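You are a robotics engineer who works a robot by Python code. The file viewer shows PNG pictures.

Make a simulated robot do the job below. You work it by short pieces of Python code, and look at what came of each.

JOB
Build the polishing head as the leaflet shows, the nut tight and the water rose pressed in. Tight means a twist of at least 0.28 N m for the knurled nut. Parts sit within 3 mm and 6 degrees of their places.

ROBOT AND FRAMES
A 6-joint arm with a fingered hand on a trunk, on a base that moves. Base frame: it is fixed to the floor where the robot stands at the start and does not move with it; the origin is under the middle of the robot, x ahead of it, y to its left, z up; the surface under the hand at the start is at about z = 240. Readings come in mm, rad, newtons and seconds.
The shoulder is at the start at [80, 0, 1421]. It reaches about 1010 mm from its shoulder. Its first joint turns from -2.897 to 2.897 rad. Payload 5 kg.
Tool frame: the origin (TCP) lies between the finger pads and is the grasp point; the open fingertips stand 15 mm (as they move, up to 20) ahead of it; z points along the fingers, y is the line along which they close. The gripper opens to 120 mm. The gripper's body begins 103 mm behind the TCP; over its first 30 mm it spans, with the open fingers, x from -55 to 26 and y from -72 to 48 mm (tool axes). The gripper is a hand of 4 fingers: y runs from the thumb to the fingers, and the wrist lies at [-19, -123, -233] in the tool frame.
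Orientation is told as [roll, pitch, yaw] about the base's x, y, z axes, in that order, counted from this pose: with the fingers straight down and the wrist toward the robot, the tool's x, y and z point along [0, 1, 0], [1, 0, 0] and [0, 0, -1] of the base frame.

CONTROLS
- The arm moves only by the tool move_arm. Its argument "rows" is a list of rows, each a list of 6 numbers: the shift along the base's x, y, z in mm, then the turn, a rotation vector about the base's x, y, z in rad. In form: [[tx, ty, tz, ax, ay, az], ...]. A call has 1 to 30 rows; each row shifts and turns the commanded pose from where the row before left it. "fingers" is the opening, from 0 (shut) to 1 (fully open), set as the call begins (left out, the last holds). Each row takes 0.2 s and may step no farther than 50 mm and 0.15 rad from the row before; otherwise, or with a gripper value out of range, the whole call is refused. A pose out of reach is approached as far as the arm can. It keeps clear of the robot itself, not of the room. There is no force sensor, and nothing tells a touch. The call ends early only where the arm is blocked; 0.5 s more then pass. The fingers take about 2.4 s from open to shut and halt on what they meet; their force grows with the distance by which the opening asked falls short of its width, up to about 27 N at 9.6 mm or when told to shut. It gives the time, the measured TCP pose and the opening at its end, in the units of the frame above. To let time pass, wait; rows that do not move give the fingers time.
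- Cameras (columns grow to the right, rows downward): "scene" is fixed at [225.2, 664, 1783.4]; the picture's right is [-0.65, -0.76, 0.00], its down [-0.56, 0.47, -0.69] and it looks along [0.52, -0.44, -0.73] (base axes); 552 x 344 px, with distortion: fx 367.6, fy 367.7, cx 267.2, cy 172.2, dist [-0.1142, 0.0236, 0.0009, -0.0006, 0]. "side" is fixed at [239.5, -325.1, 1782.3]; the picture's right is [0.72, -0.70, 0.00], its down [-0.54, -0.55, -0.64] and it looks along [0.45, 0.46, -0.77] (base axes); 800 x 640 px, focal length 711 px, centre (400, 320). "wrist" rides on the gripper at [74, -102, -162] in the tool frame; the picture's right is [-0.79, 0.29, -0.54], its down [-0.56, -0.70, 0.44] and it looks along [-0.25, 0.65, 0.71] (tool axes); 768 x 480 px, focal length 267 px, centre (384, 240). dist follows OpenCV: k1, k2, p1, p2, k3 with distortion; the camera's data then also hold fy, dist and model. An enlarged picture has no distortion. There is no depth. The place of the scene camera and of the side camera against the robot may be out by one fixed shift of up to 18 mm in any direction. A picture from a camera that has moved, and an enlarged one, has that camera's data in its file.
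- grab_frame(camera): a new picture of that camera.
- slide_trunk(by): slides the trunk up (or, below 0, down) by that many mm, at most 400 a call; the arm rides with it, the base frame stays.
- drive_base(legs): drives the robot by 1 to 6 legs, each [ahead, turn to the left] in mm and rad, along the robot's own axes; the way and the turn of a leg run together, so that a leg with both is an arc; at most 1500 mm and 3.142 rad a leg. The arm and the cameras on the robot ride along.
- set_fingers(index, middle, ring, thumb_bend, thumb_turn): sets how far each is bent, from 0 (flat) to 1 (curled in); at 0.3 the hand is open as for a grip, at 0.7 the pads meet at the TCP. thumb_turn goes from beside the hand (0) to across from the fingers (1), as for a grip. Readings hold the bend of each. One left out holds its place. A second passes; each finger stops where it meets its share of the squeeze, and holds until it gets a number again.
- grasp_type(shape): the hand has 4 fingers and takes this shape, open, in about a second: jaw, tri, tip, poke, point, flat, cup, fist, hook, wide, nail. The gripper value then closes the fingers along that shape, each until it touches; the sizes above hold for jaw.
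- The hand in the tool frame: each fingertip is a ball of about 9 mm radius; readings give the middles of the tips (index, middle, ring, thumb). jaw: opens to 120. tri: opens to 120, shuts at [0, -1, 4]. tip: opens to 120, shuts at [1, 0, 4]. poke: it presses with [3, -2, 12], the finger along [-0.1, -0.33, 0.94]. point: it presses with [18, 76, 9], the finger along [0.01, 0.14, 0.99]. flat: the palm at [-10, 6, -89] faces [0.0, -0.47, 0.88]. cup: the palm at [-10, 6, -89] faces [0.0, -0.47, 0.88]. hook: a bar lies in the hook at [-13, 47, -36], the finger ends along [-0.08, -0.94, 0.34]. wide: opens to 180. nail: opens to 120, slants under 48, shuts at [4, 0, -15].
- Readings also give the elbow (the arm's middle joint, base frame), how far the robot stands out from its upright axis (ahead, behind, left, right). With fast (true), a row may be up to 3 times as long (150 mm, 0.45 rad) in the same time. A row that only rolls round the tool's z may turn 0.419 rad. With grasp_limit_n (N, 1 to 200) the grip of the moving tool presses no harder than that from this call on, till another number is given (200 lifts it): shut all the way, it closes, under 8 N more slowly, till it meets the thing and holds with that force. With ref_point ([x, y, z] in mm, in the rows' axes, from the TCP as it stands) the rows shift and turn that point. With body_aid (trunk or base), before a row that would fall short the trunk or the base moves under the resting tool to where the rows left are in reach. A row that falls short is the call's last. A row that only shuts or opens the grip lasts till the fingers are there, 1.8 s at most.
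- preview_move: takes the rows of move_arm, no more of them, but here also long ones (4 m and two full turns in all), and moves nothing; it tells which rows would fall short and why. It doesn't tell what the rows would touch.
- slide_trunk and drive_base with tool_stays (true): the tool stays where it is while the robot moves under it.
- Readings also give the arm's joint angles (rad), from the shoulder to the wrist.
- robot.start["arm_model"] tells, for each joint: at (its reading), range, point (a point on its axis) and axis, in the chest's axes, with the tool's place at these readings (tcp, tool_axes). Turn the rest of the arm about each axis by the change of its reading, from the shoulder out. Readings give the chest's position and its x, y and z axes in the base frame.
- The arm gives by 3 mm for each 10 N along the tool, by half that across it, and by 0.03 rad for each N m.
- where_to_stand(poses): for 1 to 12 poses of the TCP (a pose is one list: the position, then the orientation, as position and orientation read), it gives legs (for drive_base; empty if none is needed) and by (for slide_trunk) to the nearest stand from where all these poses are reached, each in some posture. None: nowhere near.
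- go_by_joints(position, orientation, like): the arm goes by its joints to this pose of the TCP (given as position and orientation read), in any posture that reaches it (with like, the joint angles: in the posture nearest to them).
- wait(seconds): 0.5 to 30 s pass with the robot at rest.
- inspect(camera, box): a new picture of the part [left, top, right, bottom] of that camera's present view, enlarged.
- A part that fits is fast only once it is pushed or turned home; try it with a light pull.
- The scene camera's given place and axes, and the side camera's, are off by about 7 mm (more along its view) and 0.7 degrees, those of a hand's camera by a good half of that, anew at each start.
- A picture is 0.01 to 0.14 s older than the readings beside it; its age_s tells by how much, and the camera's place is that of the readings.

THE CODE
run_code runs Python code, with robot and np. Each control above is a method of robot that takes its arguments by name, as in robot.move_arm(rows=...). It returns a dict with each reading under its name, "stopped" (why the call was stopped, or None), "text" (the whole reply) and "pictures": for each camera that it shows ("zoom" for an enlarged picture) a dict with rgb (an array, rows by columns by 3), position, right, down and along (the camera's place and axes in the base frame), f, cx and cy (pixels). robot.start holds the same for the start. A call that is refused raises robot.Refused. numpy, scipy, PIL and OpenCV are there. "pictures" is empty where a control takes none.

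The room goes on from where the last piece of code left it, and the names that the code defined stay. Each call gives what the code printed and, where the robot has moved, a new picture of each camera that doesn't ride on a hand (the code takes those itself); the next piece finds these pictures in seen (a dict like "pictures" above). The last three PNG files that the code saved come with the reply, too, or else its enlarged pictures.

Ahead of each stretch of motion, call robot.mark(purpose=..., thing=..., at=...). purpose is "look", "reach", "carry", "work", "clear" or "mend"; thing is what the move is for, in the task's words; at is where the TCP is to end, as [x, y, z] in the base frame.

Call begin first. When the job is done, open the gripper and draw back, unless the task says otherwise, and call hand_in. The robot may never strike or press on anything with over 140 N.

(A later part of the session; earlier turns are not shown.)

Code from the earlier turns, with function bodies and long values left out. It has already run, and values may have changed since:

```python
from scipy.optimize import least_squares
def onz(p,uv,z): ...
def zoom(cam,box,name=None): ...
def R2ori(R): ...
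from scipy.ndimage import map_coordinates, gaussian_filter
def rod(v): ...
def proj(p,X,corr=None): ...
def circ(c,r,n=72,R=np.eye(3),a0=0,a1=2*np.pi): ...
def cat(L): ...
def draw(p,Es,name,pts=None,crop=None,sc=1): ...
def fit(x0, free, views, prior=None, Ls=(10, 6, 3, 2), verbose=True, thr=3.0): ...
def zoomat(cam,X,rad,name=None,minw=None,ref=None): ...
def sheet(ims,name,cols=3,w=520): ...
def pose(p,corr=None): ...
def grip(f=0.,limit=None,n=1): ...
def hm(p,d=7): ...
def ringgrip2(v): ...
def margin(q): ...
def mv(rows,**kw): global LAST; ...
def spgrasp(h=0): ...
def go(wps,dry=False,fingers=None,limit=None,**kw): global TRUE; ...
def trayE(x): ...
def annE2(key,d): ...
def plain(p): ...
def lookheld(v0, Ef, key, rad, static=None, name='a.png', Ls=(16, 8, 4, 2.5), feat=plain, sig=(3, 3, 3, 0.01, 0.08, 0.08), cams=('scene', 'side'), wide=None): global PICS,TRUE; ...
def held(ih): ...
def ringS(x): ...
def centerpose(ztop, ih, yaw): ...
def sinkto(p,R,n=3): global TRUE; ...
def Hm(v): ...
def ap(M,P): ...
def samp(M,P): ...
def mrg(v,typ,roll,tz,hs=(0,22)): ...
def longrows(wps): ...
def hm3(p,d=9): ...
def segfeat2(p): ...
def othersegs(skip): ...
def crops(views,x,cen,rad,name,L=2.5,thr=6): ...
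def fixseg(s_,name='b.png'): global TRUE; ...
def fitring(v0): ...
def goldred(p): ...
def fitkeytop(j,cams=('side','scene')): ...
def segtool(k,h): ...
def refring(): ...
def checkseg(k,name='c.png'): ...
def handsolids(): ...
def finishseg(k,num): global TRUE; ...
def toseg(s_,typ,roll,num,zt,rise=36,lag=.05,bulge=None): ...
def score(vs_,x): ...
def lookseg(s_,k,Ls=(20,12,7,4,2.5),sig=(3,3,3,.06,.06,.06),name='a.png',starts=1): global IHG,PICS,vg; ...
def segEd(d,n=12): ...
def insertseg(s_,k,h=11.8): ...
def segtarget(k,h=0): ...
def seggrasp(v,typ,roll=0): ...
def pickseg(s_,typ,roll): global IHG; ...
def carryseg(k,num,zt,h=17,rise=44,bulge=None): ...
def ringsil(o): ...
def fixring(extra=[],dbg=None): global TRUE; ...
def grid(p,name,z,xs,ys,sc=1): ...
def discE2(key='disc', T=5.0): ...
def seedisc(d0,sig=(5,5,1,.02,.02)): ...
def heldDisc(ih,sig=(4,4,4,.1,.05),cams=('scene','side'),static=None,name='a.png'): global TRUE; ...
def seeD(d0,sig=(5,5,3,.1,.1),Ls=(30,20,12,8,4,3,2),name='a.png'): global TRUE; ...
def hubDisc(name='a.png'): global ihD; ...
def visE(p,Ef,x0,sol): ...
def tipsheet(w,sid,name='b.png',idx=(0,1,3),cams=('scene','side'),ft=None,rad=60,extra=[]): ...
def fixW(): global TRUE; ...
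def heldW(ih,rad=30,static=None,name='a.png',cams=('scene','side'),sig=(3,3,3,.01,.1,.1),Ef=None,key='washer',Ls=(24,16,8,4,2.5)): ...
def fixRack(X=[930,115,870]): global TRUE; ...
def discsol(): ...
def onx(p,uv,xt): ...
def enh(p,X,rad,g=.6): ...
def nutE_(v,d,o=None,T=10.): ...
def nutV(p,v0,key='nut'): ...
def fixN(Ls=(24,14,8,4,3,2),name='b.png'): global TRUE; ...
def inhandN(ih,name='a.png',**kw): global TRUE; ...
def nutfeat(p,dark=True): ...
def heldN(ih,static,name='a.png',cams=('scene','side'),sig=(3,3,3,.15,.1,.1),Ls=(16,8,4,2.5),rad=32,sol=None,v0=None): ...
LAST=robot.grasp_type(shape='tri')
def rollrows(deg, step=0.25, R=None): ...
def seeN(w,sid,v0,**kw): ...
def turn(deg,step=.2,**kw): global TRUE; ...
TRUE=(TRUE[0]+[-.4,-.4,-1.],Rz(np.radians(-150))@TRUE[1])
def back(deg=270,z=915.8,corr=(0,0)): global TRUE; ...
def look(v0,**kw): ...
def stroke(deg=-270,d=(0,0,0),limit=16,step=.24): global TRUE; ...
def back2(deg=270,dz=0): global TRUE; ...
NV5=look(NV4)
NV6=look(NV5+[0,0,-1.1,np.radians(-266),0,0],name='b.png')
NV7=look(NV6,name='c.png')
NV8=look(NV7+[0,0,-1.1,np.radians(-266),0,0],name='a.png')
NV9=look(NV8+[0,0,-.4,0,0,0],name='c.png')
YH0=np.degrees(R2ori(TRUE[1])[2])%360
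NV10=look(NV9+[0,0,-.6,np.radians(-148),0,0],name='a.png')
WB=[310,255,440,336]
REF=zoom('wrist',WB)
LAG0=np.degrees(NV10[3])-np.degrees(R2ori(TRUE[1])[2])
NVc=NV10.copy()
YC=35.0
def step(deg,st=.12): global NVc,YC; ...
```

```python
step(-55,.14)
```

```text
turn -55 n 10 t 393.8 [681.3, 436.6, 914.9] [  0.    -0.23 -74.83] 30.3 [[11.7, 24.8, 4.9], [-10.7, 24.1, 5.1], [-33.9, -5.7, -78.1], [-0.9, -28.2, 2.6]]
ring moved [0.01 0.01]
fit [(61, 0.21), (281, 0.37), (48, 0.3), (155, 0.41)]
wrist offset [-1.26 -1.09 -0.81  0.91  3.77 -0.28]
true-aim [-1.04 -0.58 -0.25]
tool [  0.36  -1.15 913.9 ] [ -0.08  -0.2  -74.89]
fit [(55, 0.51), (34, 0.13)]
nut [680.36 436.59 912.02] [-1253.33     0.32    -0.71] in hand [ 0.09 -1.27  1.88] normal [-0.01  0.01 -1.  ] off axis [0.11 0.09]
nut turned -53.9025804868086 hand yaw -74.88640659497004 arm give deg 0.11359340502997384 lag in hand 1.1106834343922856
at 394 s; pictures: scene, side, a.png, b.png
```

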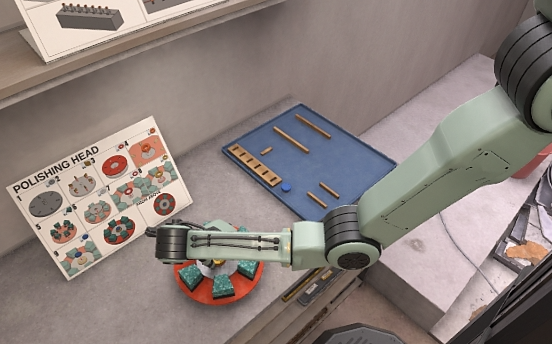

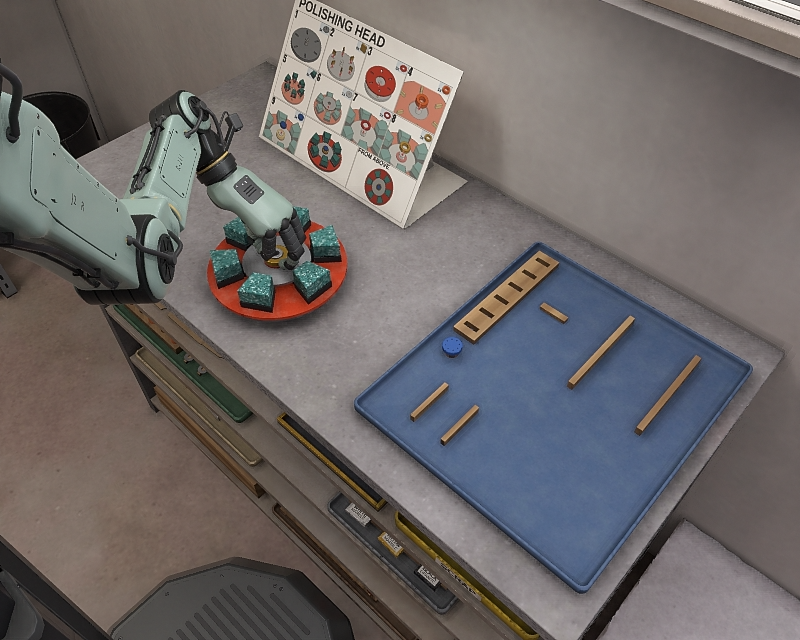

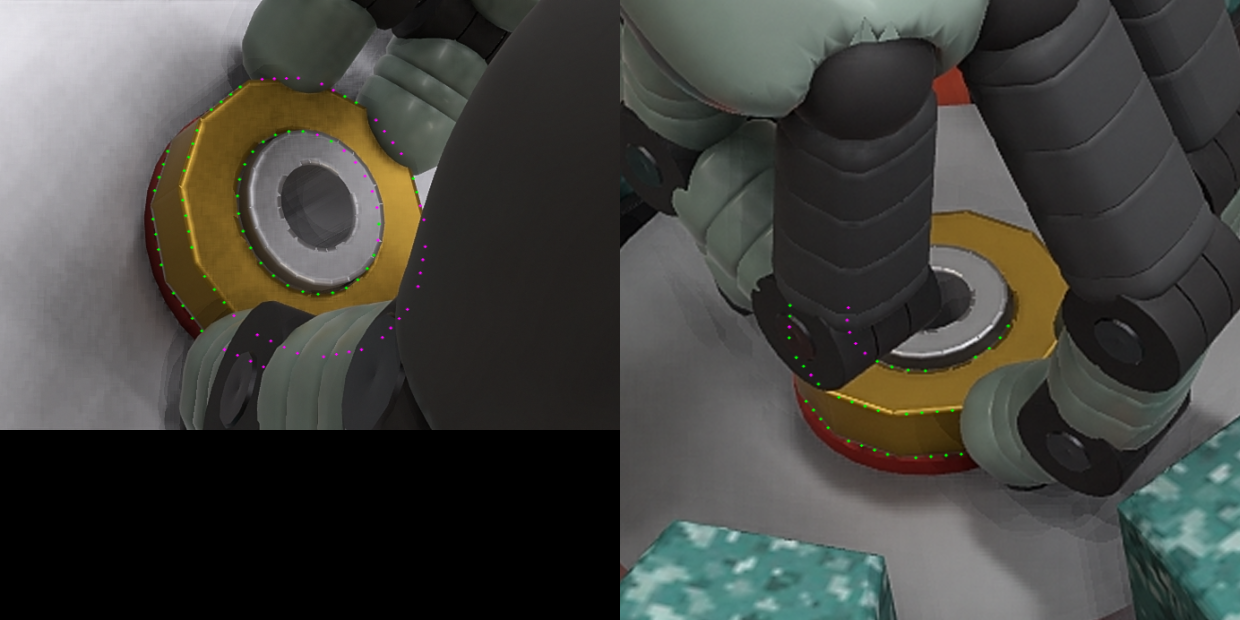

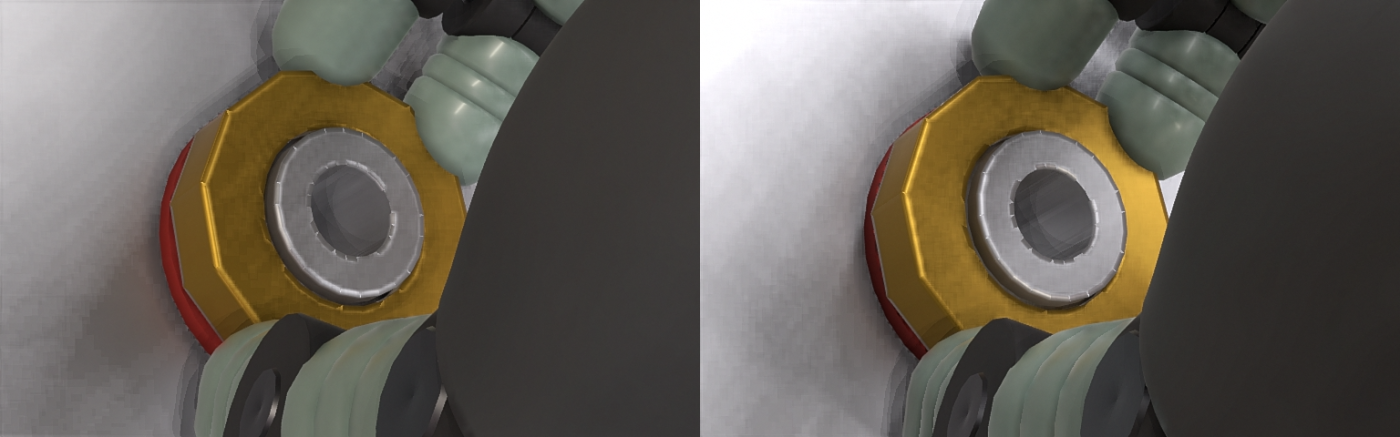

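```python
back2(120,0.);YC+=120
NVc=look(NVc,name='c.png');print('nut',np.degrees(NVc[3]),'hand',np.degrees(R2ori(TRUE[1])[2]),'give',np.degrees(R2ori(TRUE[1])[2])-YC)
LAG0=np.degrees(NVc[3])-np.degrees(R2ori(TRUE[1])[2])
robot.mark(purpose='work',thing='knurled nut',at=[680.25,436.5,914.5])
grip(0,27,1);REF=zoom('wrist',WB)
step(-25,.1)
```

```text
back n 14 t 398.3 [681.6, 435.8, 916.6] [-0.17 -0.34 45.32] 56.1
ring moved [ 0.   -0.01]
fit [(63, 0.13), (272, 0.29), (50, 0.16), (160, 0.2)]
wrist offset [-1.69 -1.05  0.28  1.03 -0.33  1.26]
true-aim [0.12 1.35 1.75]
tool [  0.48   0.21 915.65] [-0.22 -0.4  45.25]
fit [(73, 0.27), (93, 0.28), (40, 0.28)]
nut [680.33 436.48 911.92] [-1253.05     0.1      0.07] in hand [ 0.14 -0.46  3.72] normal [-0.01  0.01 -1.  ] off axis [ 0.08 -0.02]
nut -1253.0457687764763 hand 45.24740861916842 give 0.24740861916841794
grip t 399.6 gap 35.4 [[12.1, 25.7, 5.1], [-11.7, 25.3, 3.2], [-33.3, -7.6, -68.2], [1.0, -28.7, 3.2]] [684.1, 437.5, 915.0]
turn -25 n 7 t 401.3 [684.4, 437.4, 915.5] [-0.23  0.23 20.11] 31.2 [[12.1, 24.3, 5.5], [-10.8, 24.2, 5.1], [-32.5, -4.8, -76.6], [1.0, -28.7, 3.2]]
ring moved [-0.    0.01]
fit [(61, 0.24), (293, 0.3), (40, 0.32), (179, 0.35)]
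wrist offset [-1.73 -0.73 -0.93 -1.7   1.21  1.7 ]
true-aim [ 1.16 -0.08 -1.04]
tool [  1.64   0.12 914.61] [-0.24  0.36 20.06]
fit [(54, 0.29), (65, 0.41), (53, 0.35)]
nut [680.41 436.58 911.73] [-1277.86     0.44    -0.56] in hand [ 0.48 -1.39  2.89] normal [-0.01 -0.02 -1.  ] off axis [0.16 0.08]
nut turned -24.816756199507676 hand yaw 20.057966344971298 arm give deg 0.05796634497130526 lag in hand 0.37268607468968185
at 401 s; pictures: scene, side, c.png, a.png, b.png
```

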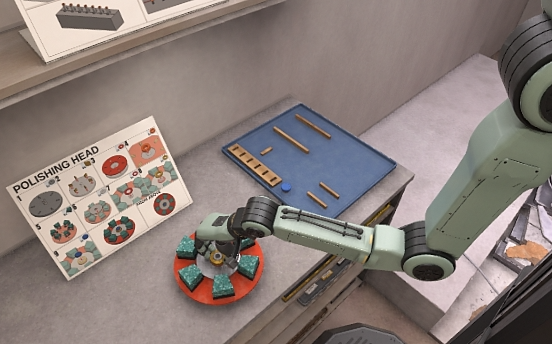

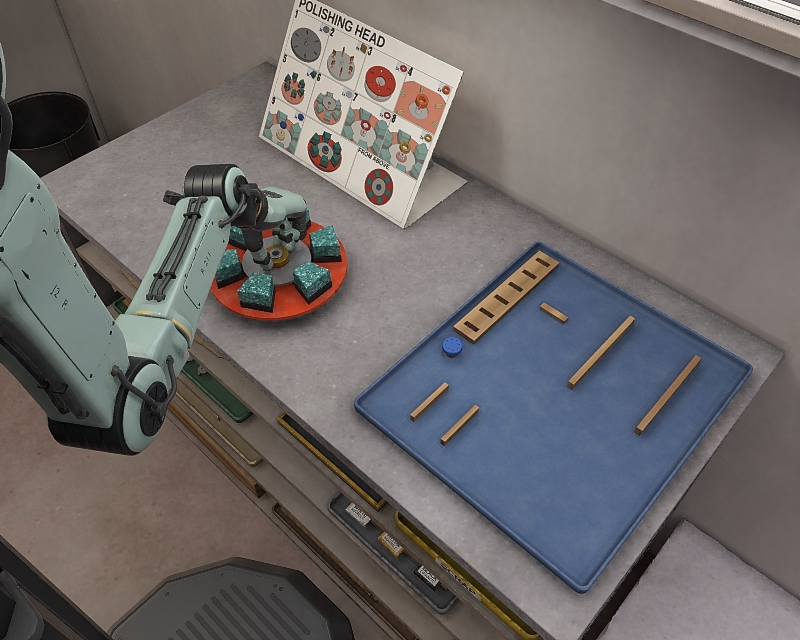

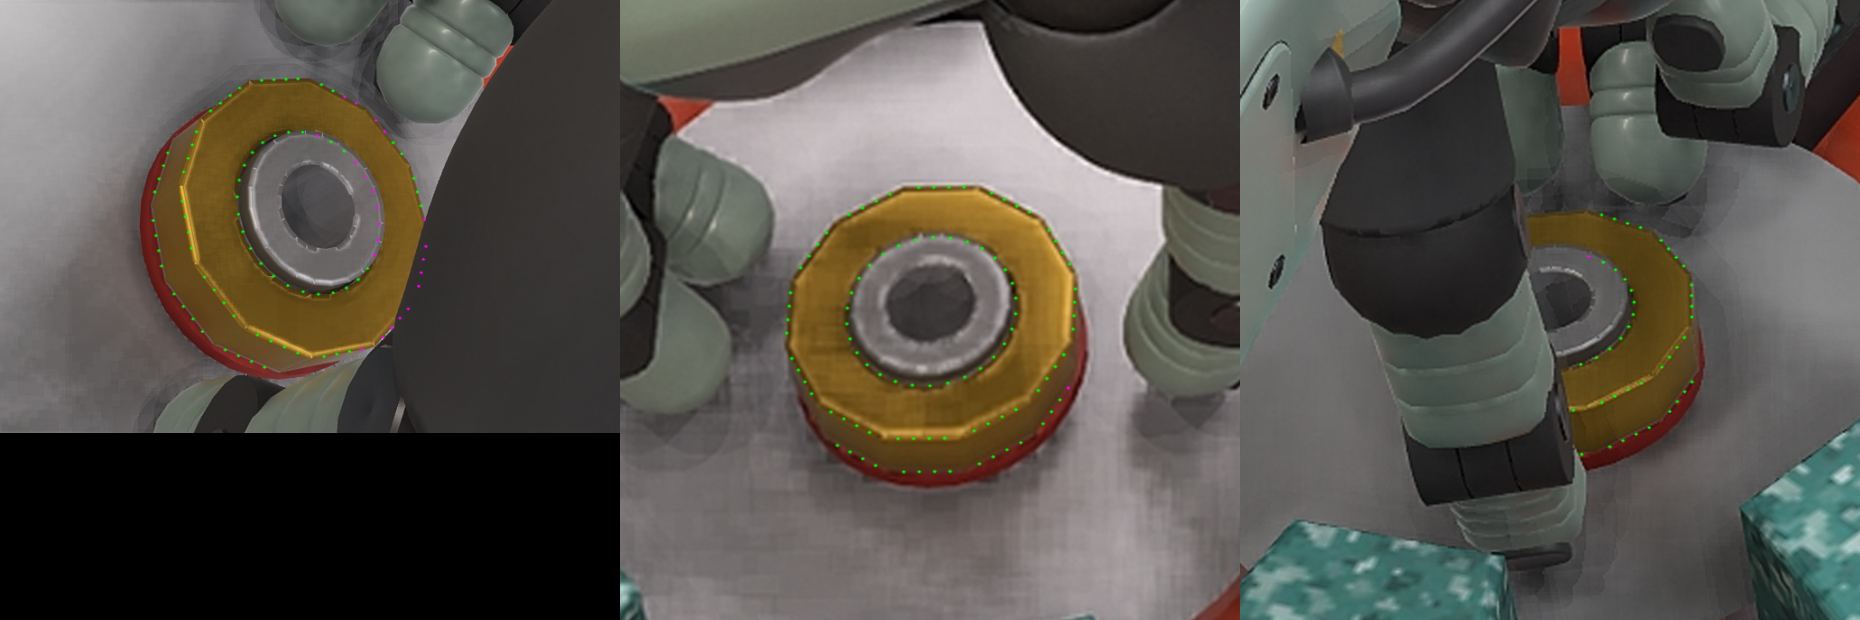

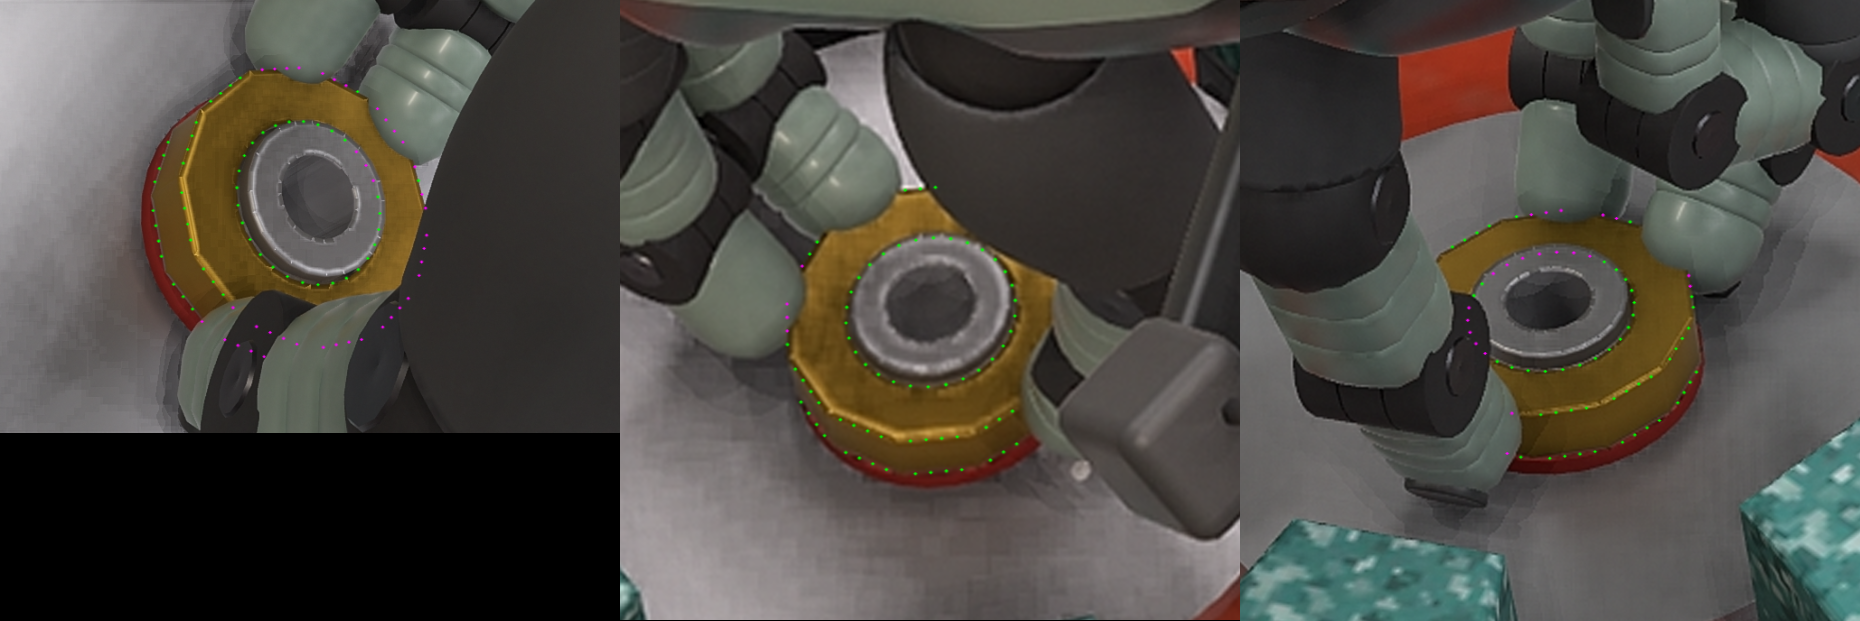

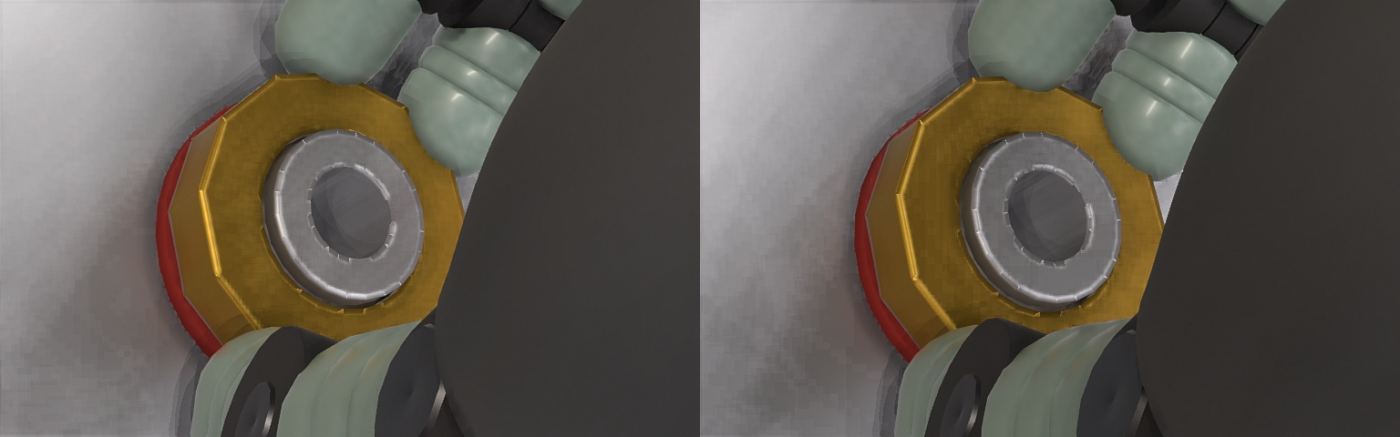

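```python
step(-50,.12)
```

```text
turn -50 n 10 t 403.5 [682.4, 435.3, 914.6] [  0.29   0.   -29.74] 30.9 [[12.1, 25.5, 5.1], [-10.8, 24.2, 5.1], [-32.5, -4.8, -76.6], [1.0, -28.7, 3.2]]
ring moved [ 0.03 -0.  ]
fit [(58, 0.2), (331, 0.26), (42, 0.3), (205, 0.35)]
wrist offset [-0.92 -0.97 -1.11  1.47  1.01  0.14]
true-aim [-0.71 -1.14  0.09]
tool [  0.93  -1.02 914.7 ] [  0.22  -0.01 -29.75]
fit [(54, 0.43), (57, 0.21)]
nut [680.34 436.57 911.82] [-1326.75     0.9     -0.36] in hand [ 0.52 -1.26  2.88] normal [-0.01  0.   -1.  ] off axis [0.09 0.07]
nut turned -48.89144073040523 hand yaw -29.753859530175678 arm give deg 0.2461404698243257 lag in hand 1.29307121943134
at 404 s; pictures: scene, side, a.png, b.png
```

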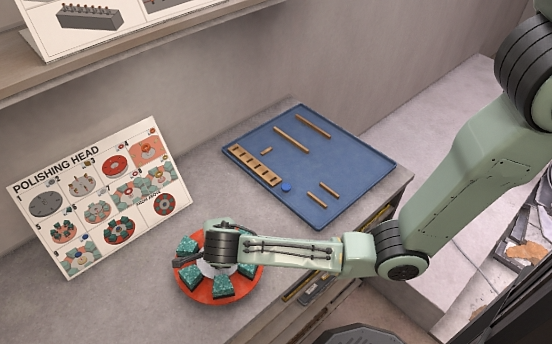

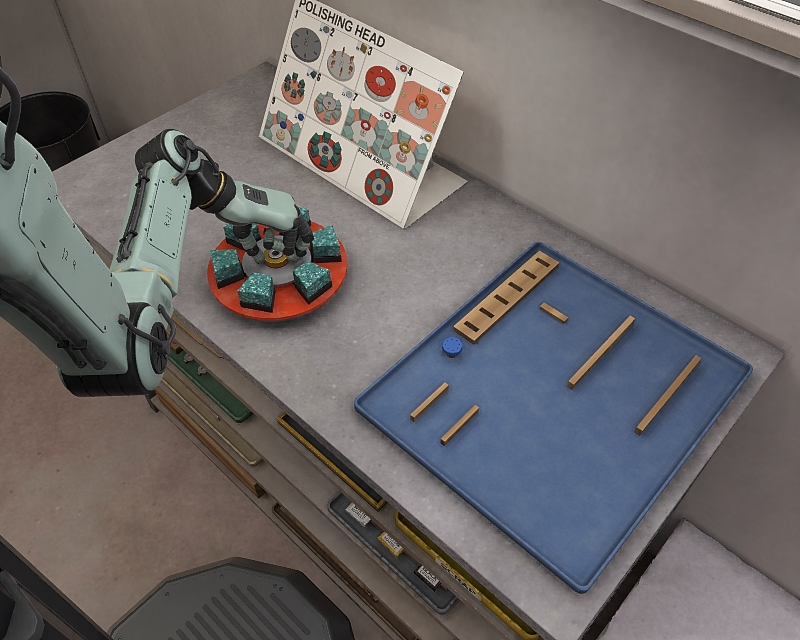

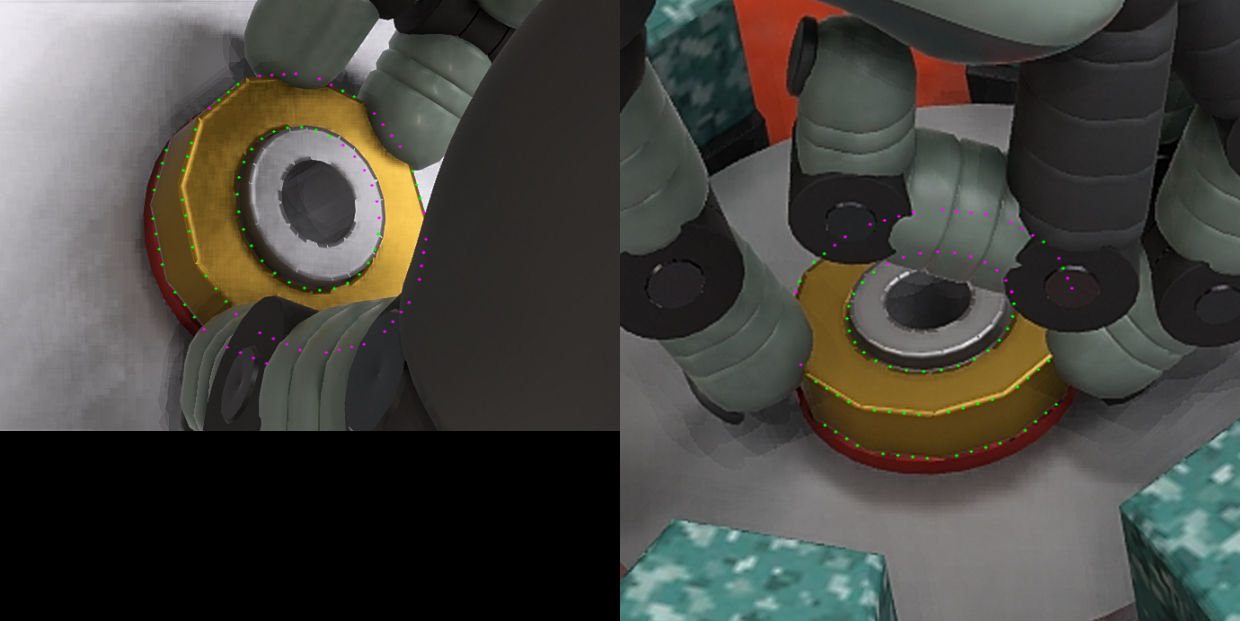

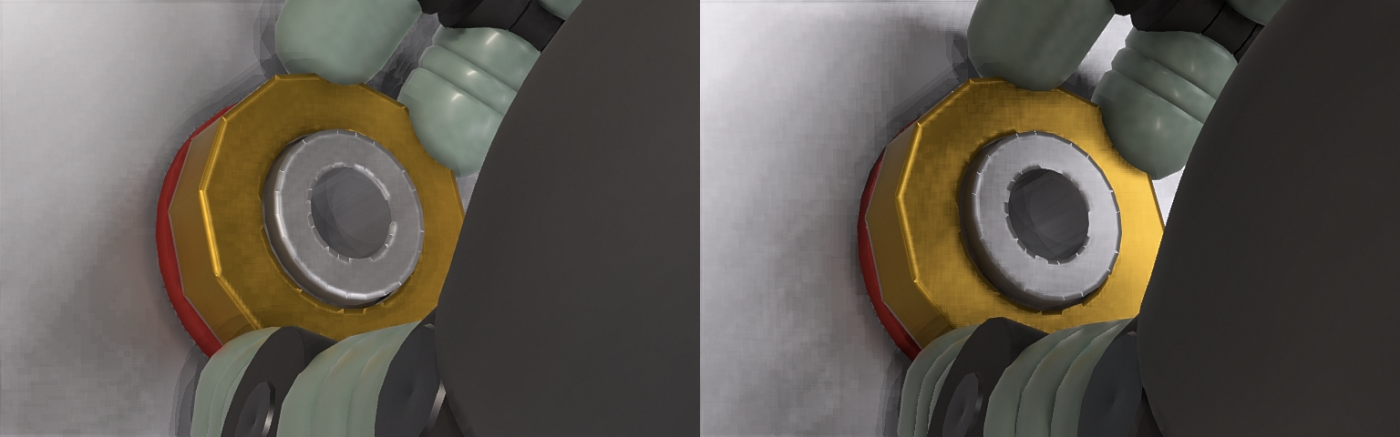

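```python
step(-55,.12)
```

```text
turn -55 n 11 t 405.9 [681.8, 436.8, 914.3] [  0.17   0.06 -83.94] 30.8 [[11.3, 24.8, 5.4], [-10.3, 25.0, 4.7], [-32.5, -4.8, -76.6], [-2.9, -28.0, 2.4]]
ring moved [-0.01  0.01]
fit [(59, 0.23), (341, 0.28), (45, 0.34), (204, 0.47)]
wrist offset [-2.55 -0.06 -2.14  4.    0.14  2.83]
true-aim [-0.12 -0.05 -0.31]
tool [  0.81  -1.07 914.39] [  0.18   0.12 -83.85]
fit [(52, 0.47), (9, 0.1), (22, 0.17)]
nut [680.39 436.6  911.62] [-1373.76     0.77    -0.64] in hand [-0.54 -1.24  2.77] normal [-0.01  0.01 -1.  ] off axis [0.14 0.11]
nut turned -47.01082729170431 hand yaw -83.8483034420305 arm give deg 1.151696557969501 lag in hand 8.376687839581791
at 406 s; pictures: scene, side, a.png, b.png
```

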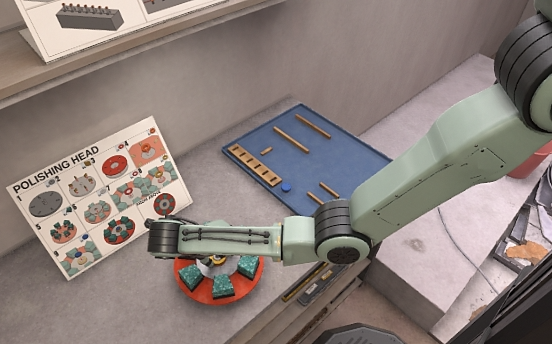

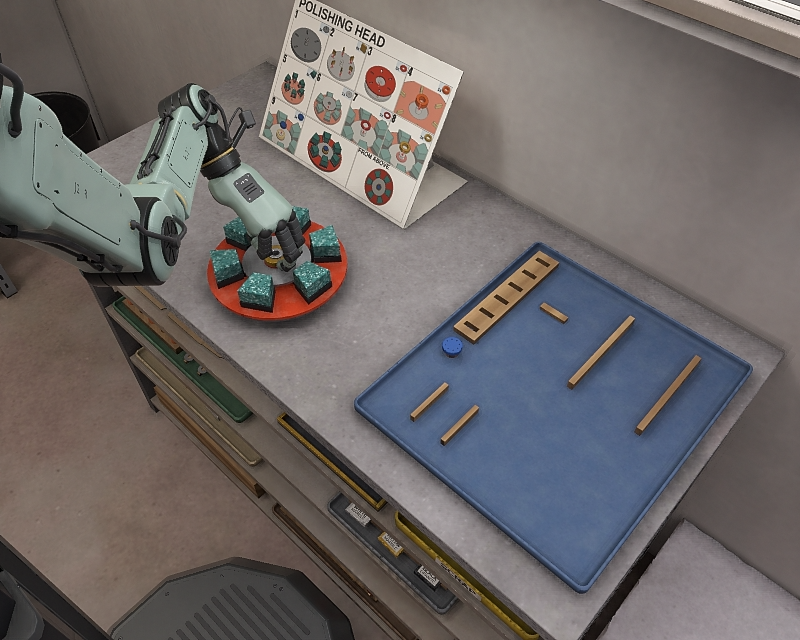

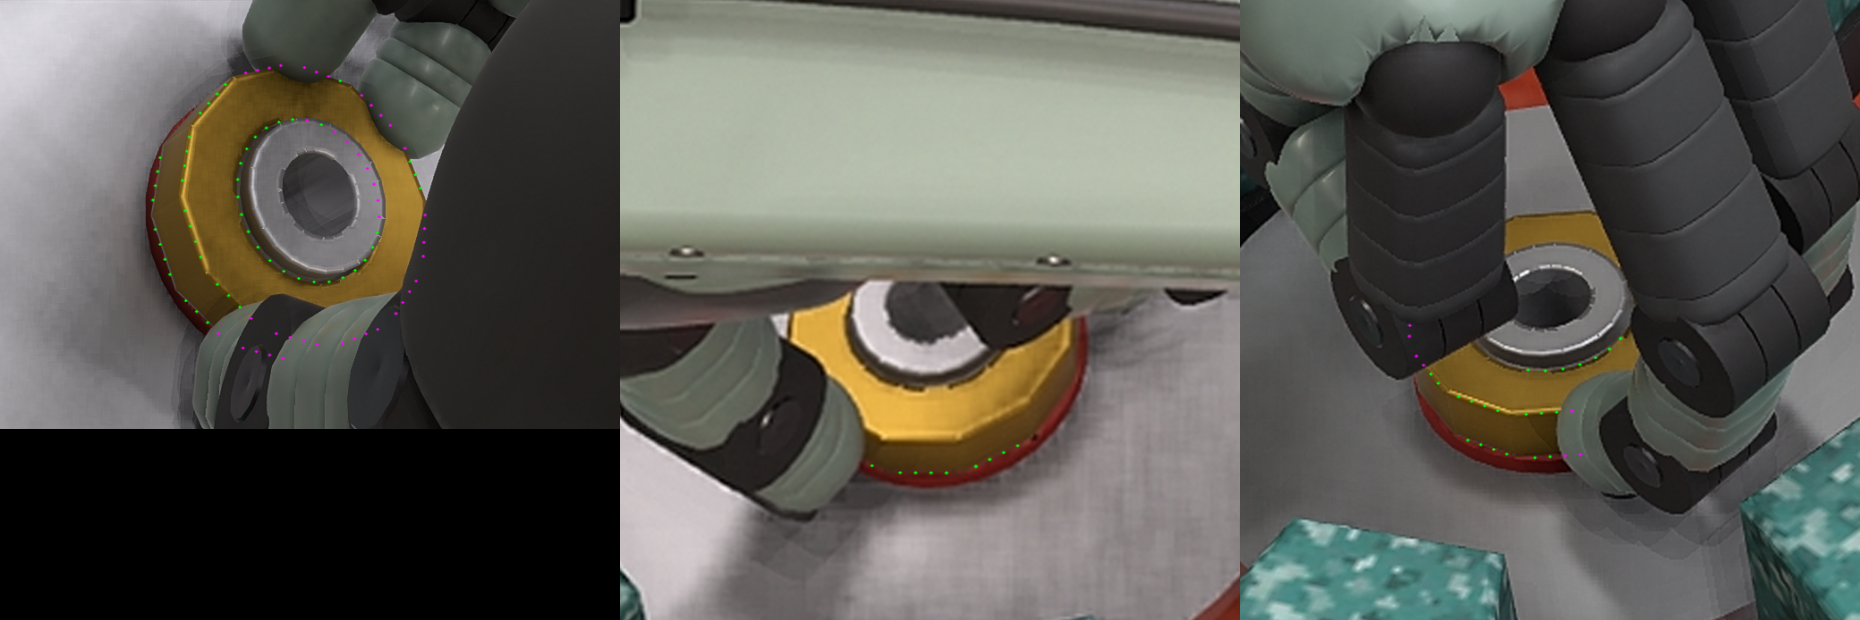

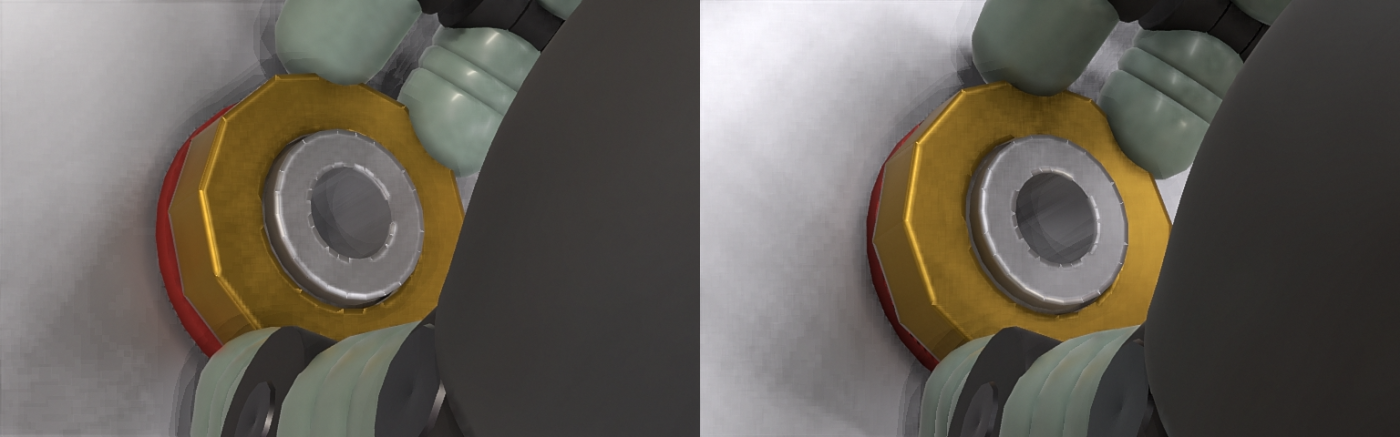

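```python
step(-7,.06)
```

```text
turn -7 n 5 t 407.1 [681.3, 436.5, 916.2] [ -0.06   0.29 -90.99] 30.3 [[10.8, 24.5, 5.3], [-9.8, 24.9, 4.9], [-32.5, -4.8, -76.6], [-2.8, -29.7, 3.8]]
ring moved [-0. -0.]
fit [(58, 0.27), (334, 0.28), (41, 0.37), (202, 0.51)]
wrist offset [-2.03 -1.29 -1.29  2.22  0.61  1.63]
true-aim [-0.92 -0.47  0.05]
tool [ -0.11  -1.54 914.44] [ -0.13   0.5  -90.89]
fit [(56, 0.47), (37, 0.22), (18, 0.13)]
nut [680.43 436.54 911.58] [-1378.99     0.82    -0.55] in hand [ 0.27 -1.56  2.88] normal [-0.01  0.01 -1.  ] off axis [0.18 0.04]
nut turned -5.226789481298868 hand yaw -90.89315555312143 arm give deg 1.1068444468785685 lag in hand 10.19475046937373
at 407 s; pictures: scene, side, a.png, b.png
```

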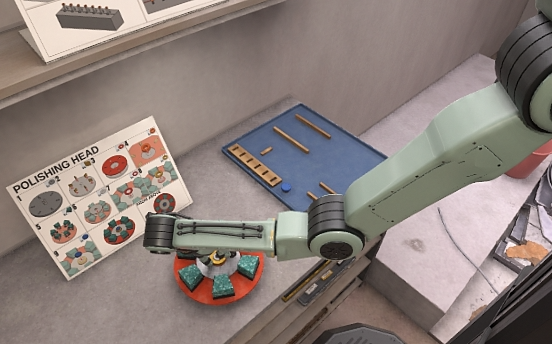

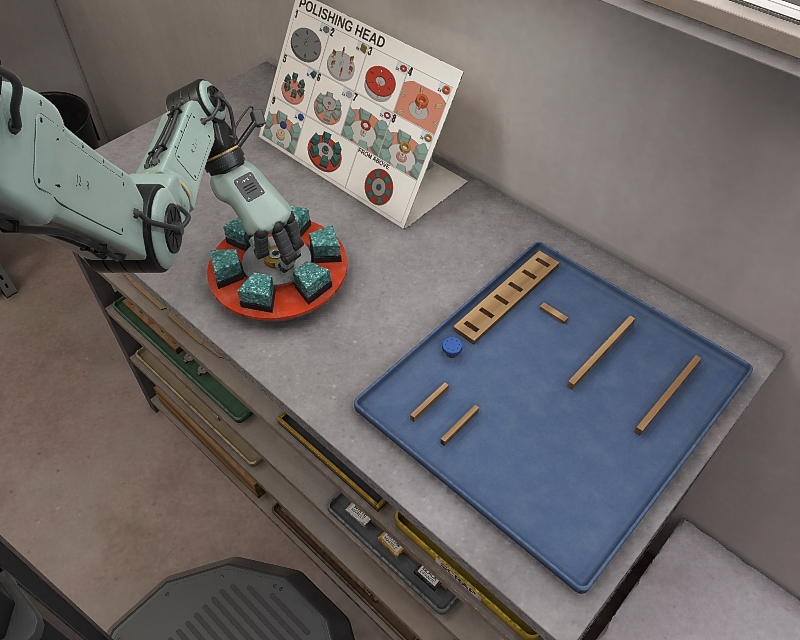

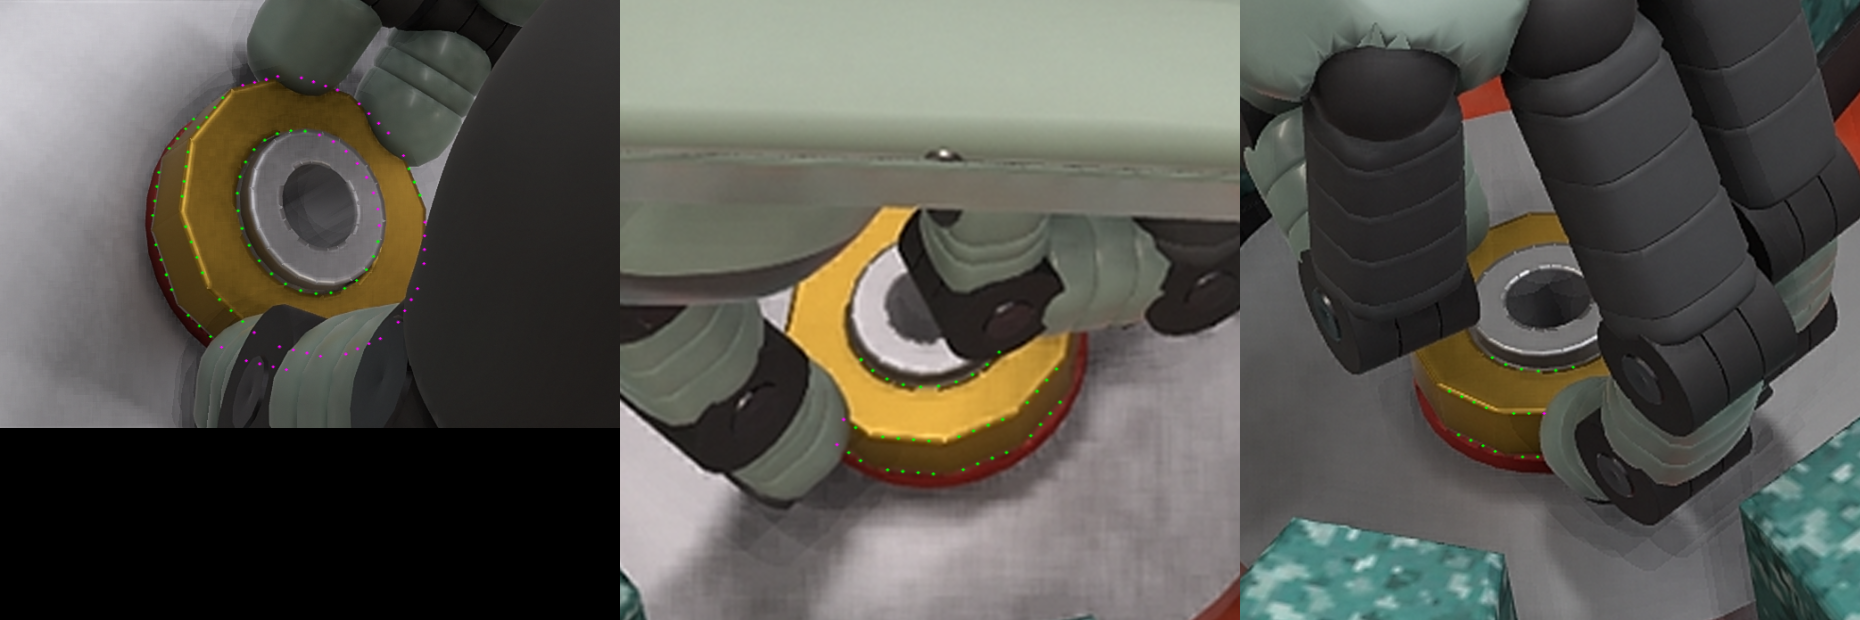

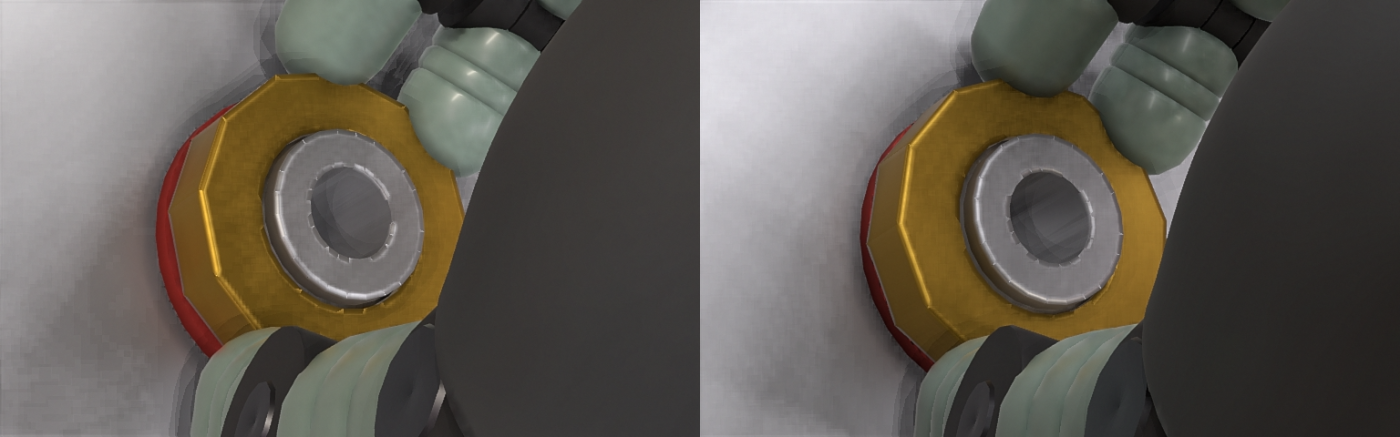

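```python
robot.mark(purpose='clear',thing='knurled nut',at=[680.25,436.5,960.])
TL=TRUE;grip(56/120,None,1);print(np.degrees(LAST['orientation']),LAST['joint angles'])
v=look(NVc,name='a.png');print('nut back by',np.degrees(v[3]-NVc[3]),'hand sprang',np.degrees(R2ori(TRUE[1])[2]-R2ori(TL[1])[2]),TRUE[0]-TL[0]);NVF=v
B=zoom('wrist',WB);sheet([REF['rgb'],B['rgb']],'b.png',cols=2,w=700)
```

```text
grip t 409.3 gap 55.8 [[12.1, 36.7, 5.4], [-10.6, 37.4, 4.4], [-32.4, -8.4, -66.8], [0.1, -37.8, 2.8]] [682.4, 436.7, 913.3]
[ -0.11   0.23 -92.02] [-0.742, 0.487, 0.0, 0.993, -0.449, -1.95, 2.334]
ring moved [-0.03 -0.04]
fit [(59, 0.35), (325, 0.31), (42, 0.53), (193, 0.47)]
wrist offset [-3.16 -2.27 -0.9   2.63  1.21  0.62]
true-aim [-0.14  0.35 -0.98]
tool [ -0.25  -1.19 913.46] [ -0.14   0.32 -91.98]
fit [(72, 0.32), (38, 0.26), (22, 0.33)]
nut [680.43 436.51 911.53] [-1379.47     1.28    -0.04] in hand [ 0.39 -1.2   1.94] normal [-0.    0.02 -1.  ] off axis [0.18 0.01]
nut back by -0.4749469676479729 hand sprang -1.0862103158383514 [-0.14  0.35 -0.98]
at 409 s; pictures: scene, side, a.png, b.png
```

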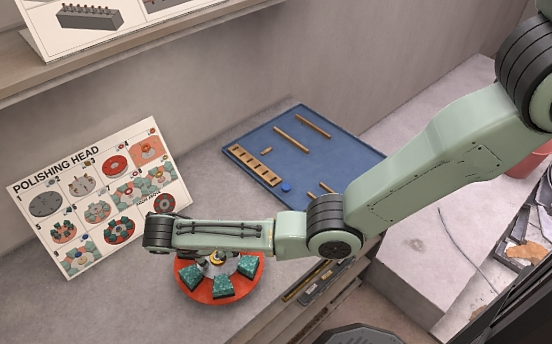

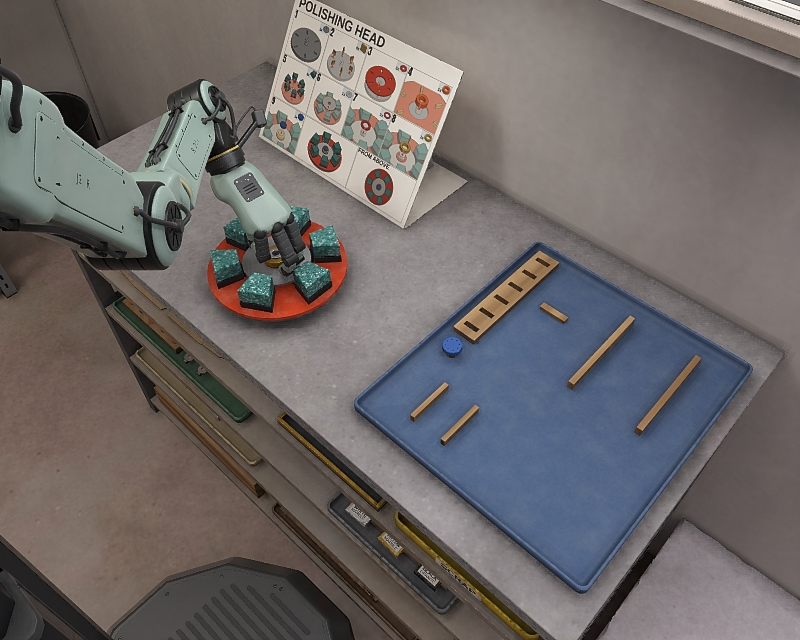

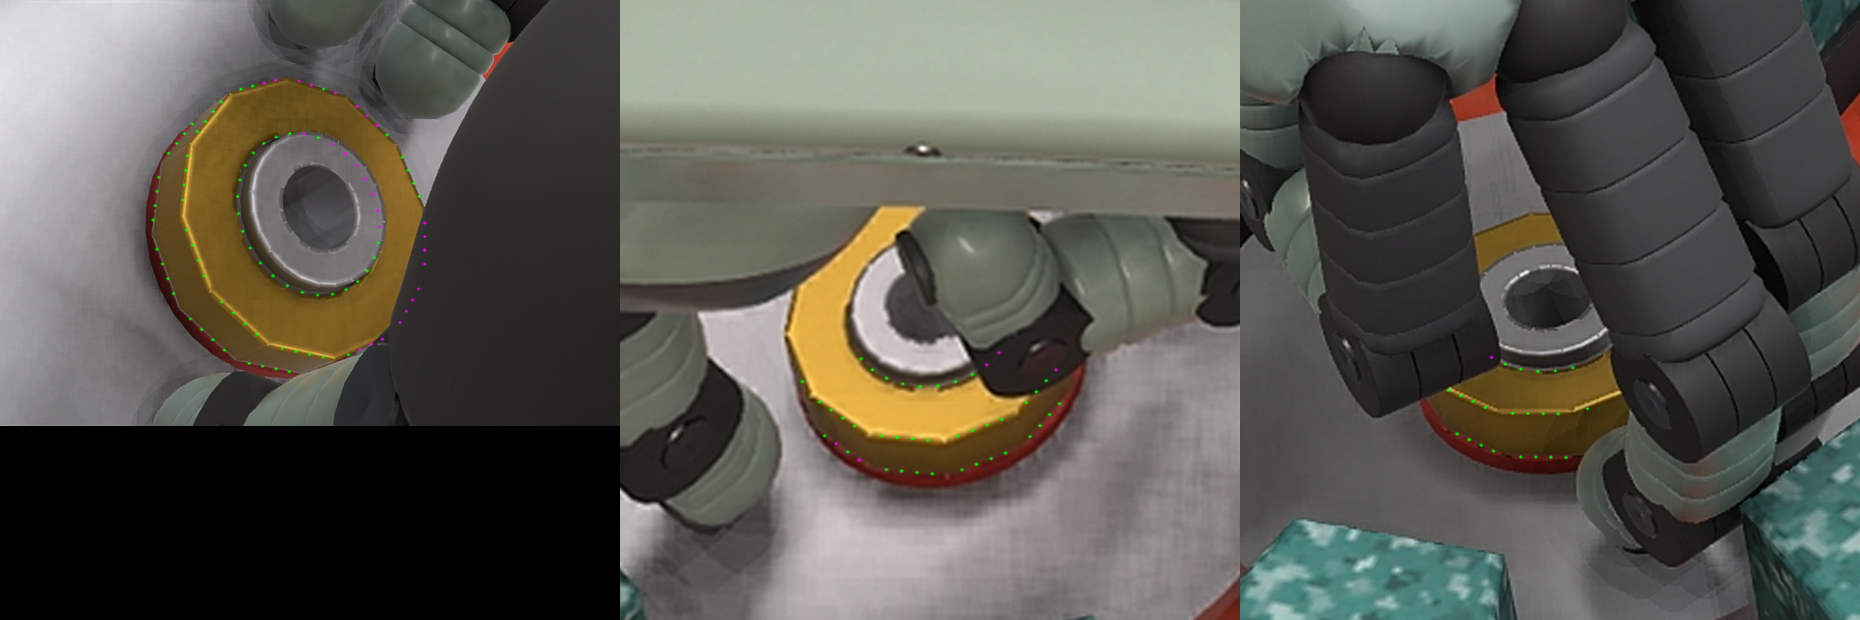

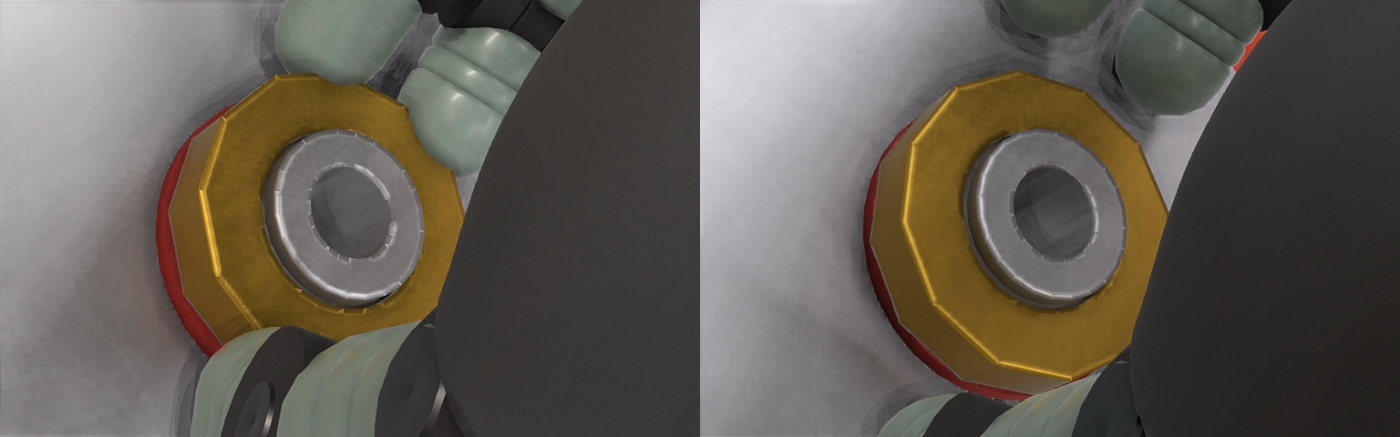

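```python
Pr=[zoomat(c_,[775.5,108.5,872],25) for c_ in ('scene','side')]
def roseE_(v,d,o):
    R=rod([v[3],v[4],0]);c=v[:3];n=R[:,2]
    Es=[]
    for z_,r_,near in [(-d[2],d[0],False),(-d[1],d[0],True)]:
        C=circ(c+n*z_,r_,48,R);s=((C[0]-(c+n*z_))*(o-C[0])).sum(1)
        Es.append((C,s,near))
    return Es
def roseV(p,v0,key='rose'):
    o=pose(p)[1];Ms=[(s>0) if near else (s<0) for C,s,near in roseE_(v0,[16,7,.5],o)]
    return lambda x:cat([(C[0][m],C[1][m]) for (C,s,near),m in zip(roseE_(x[key],x['rosed'],o),Ms)])
def bluefeat(p):
    a=gaussian_filter(p['rgb'].astype(np.float32),(.6,.6,0));q={k:v for k,v in p.items() if k not in('_g','_s','mask')}
    q['rgb0']=p['rgb'];q['_s']=200*np.clip((a[...,2]-a[...,0])/(a[...,2]+a[...,0]+10),.27,.5);q['mask']=hm(p,7);return q
def dots(p,c,rad=14):
    u=proj(p,c)[0];s_=p['f']/np.linalg.norm(pose(p)[1]-c);b=gaussian_filter(p['rgb'][...,2].astype(np.float32),s_*.45)-gaussian_filter(p['rgb'][...,2].astype(np.float32),s_*2)
    from scipy.ndimage import minimum_filter
    I=np.argwhere((b==minimum_filter(b,int(s_*3)))&(b<-14));out=[]
    for y_,x_ in I:
        X=onz(p,(x_+.5,y_+.5),c[2])
        if 8<np.linalg.norm(X[:2]-c[:2])<rad:
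            k=int(s_*1.2)+1;wt=np.maximum(-b[y_-k:y_+k+1,x_-k:x_+k+1]-8,0);yy_,xx_=np.mgrid[-k:k+1,-k:k+1];out.append((x_+.5+(wt*xx_).sum()/wt.sum(),y_+.5+(wt*yy_).sum()/wt.sum()))
    return np.array(out)
c0=np.array([775.5,108.5,877.3]);D=[dots(p,c0) for p in Pr];print([len(d) for d in D])
def dotres(v,p,d,rr_=11.):
    R=rod([v[3],v[4],0]);a=v[5]+np.arange(8)*np.pi/4;U=proj(p,v[:3]+np.c_[np.cos(a),np.sin(a),0*a]@R.T*rr_);e=d[:,None]-U[None];return e[np.arange(len(d)),np.linalg.norm(e,axis=2).argmin(1)].ravel()
best=None
for a0 in np.arange(0,.78,.13):
    s=least_squares(lambda z:np.concatenate([dotres(z,p,d,z[6]) for p,d in zip(Pr,D)]+[z[3:5]/.01]),np.r_[c0,0,0,a0,11.],loss='soft_l1')
    if best is None or s.cost<best.cost: best=s
print(best.x,best.cost);ROSE=best.x[:6].copy();RDOT=best.x[6]
x0={'rose':ROSE[:5],'rosed':np.array([16.,7.,.5])};vs=[(bluefeat(p),roseV(p,ROSE)) for p in Pr]
x=fit(x0,['rosed'],vs,Ls=(8,4,2),prior=lambda y:(y['rosed']-x0['rosed'])/[2,2,.5]);print(x['rosed']);RSD=x['rosed']
ims=[]
for p,f in vs:
    u=proj(p,c0-[0,0,6])[0];s_=p['f']/np.linalg.norm(pose(p)[1]-c0)*26;ims.append(draw(p,[f(x),circ(np.r_[ROSE[:2],856.7],12,24)],None,crop=[int(u[0]-s_),int(u[1]-s_),int(u[0]+s_),int(u[1]+s_)],sc=int(350/s_)))
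sheet(ims,'a.png',cols=2,w=700)
zoom('scene',[50,232,122,277],'b.png');zoom('side',[258,100,358,180],'c.png');
```

```text
[8, 8]
[775.65 109.08 876.23   0.     0.    -2.31  10.97] 0.04680945168011541
fit [(48, 0.22), (48, 0.15)]
[16.21  7.26  1.05]
at 409 s; pictures: a.png, b.png, c.png
```

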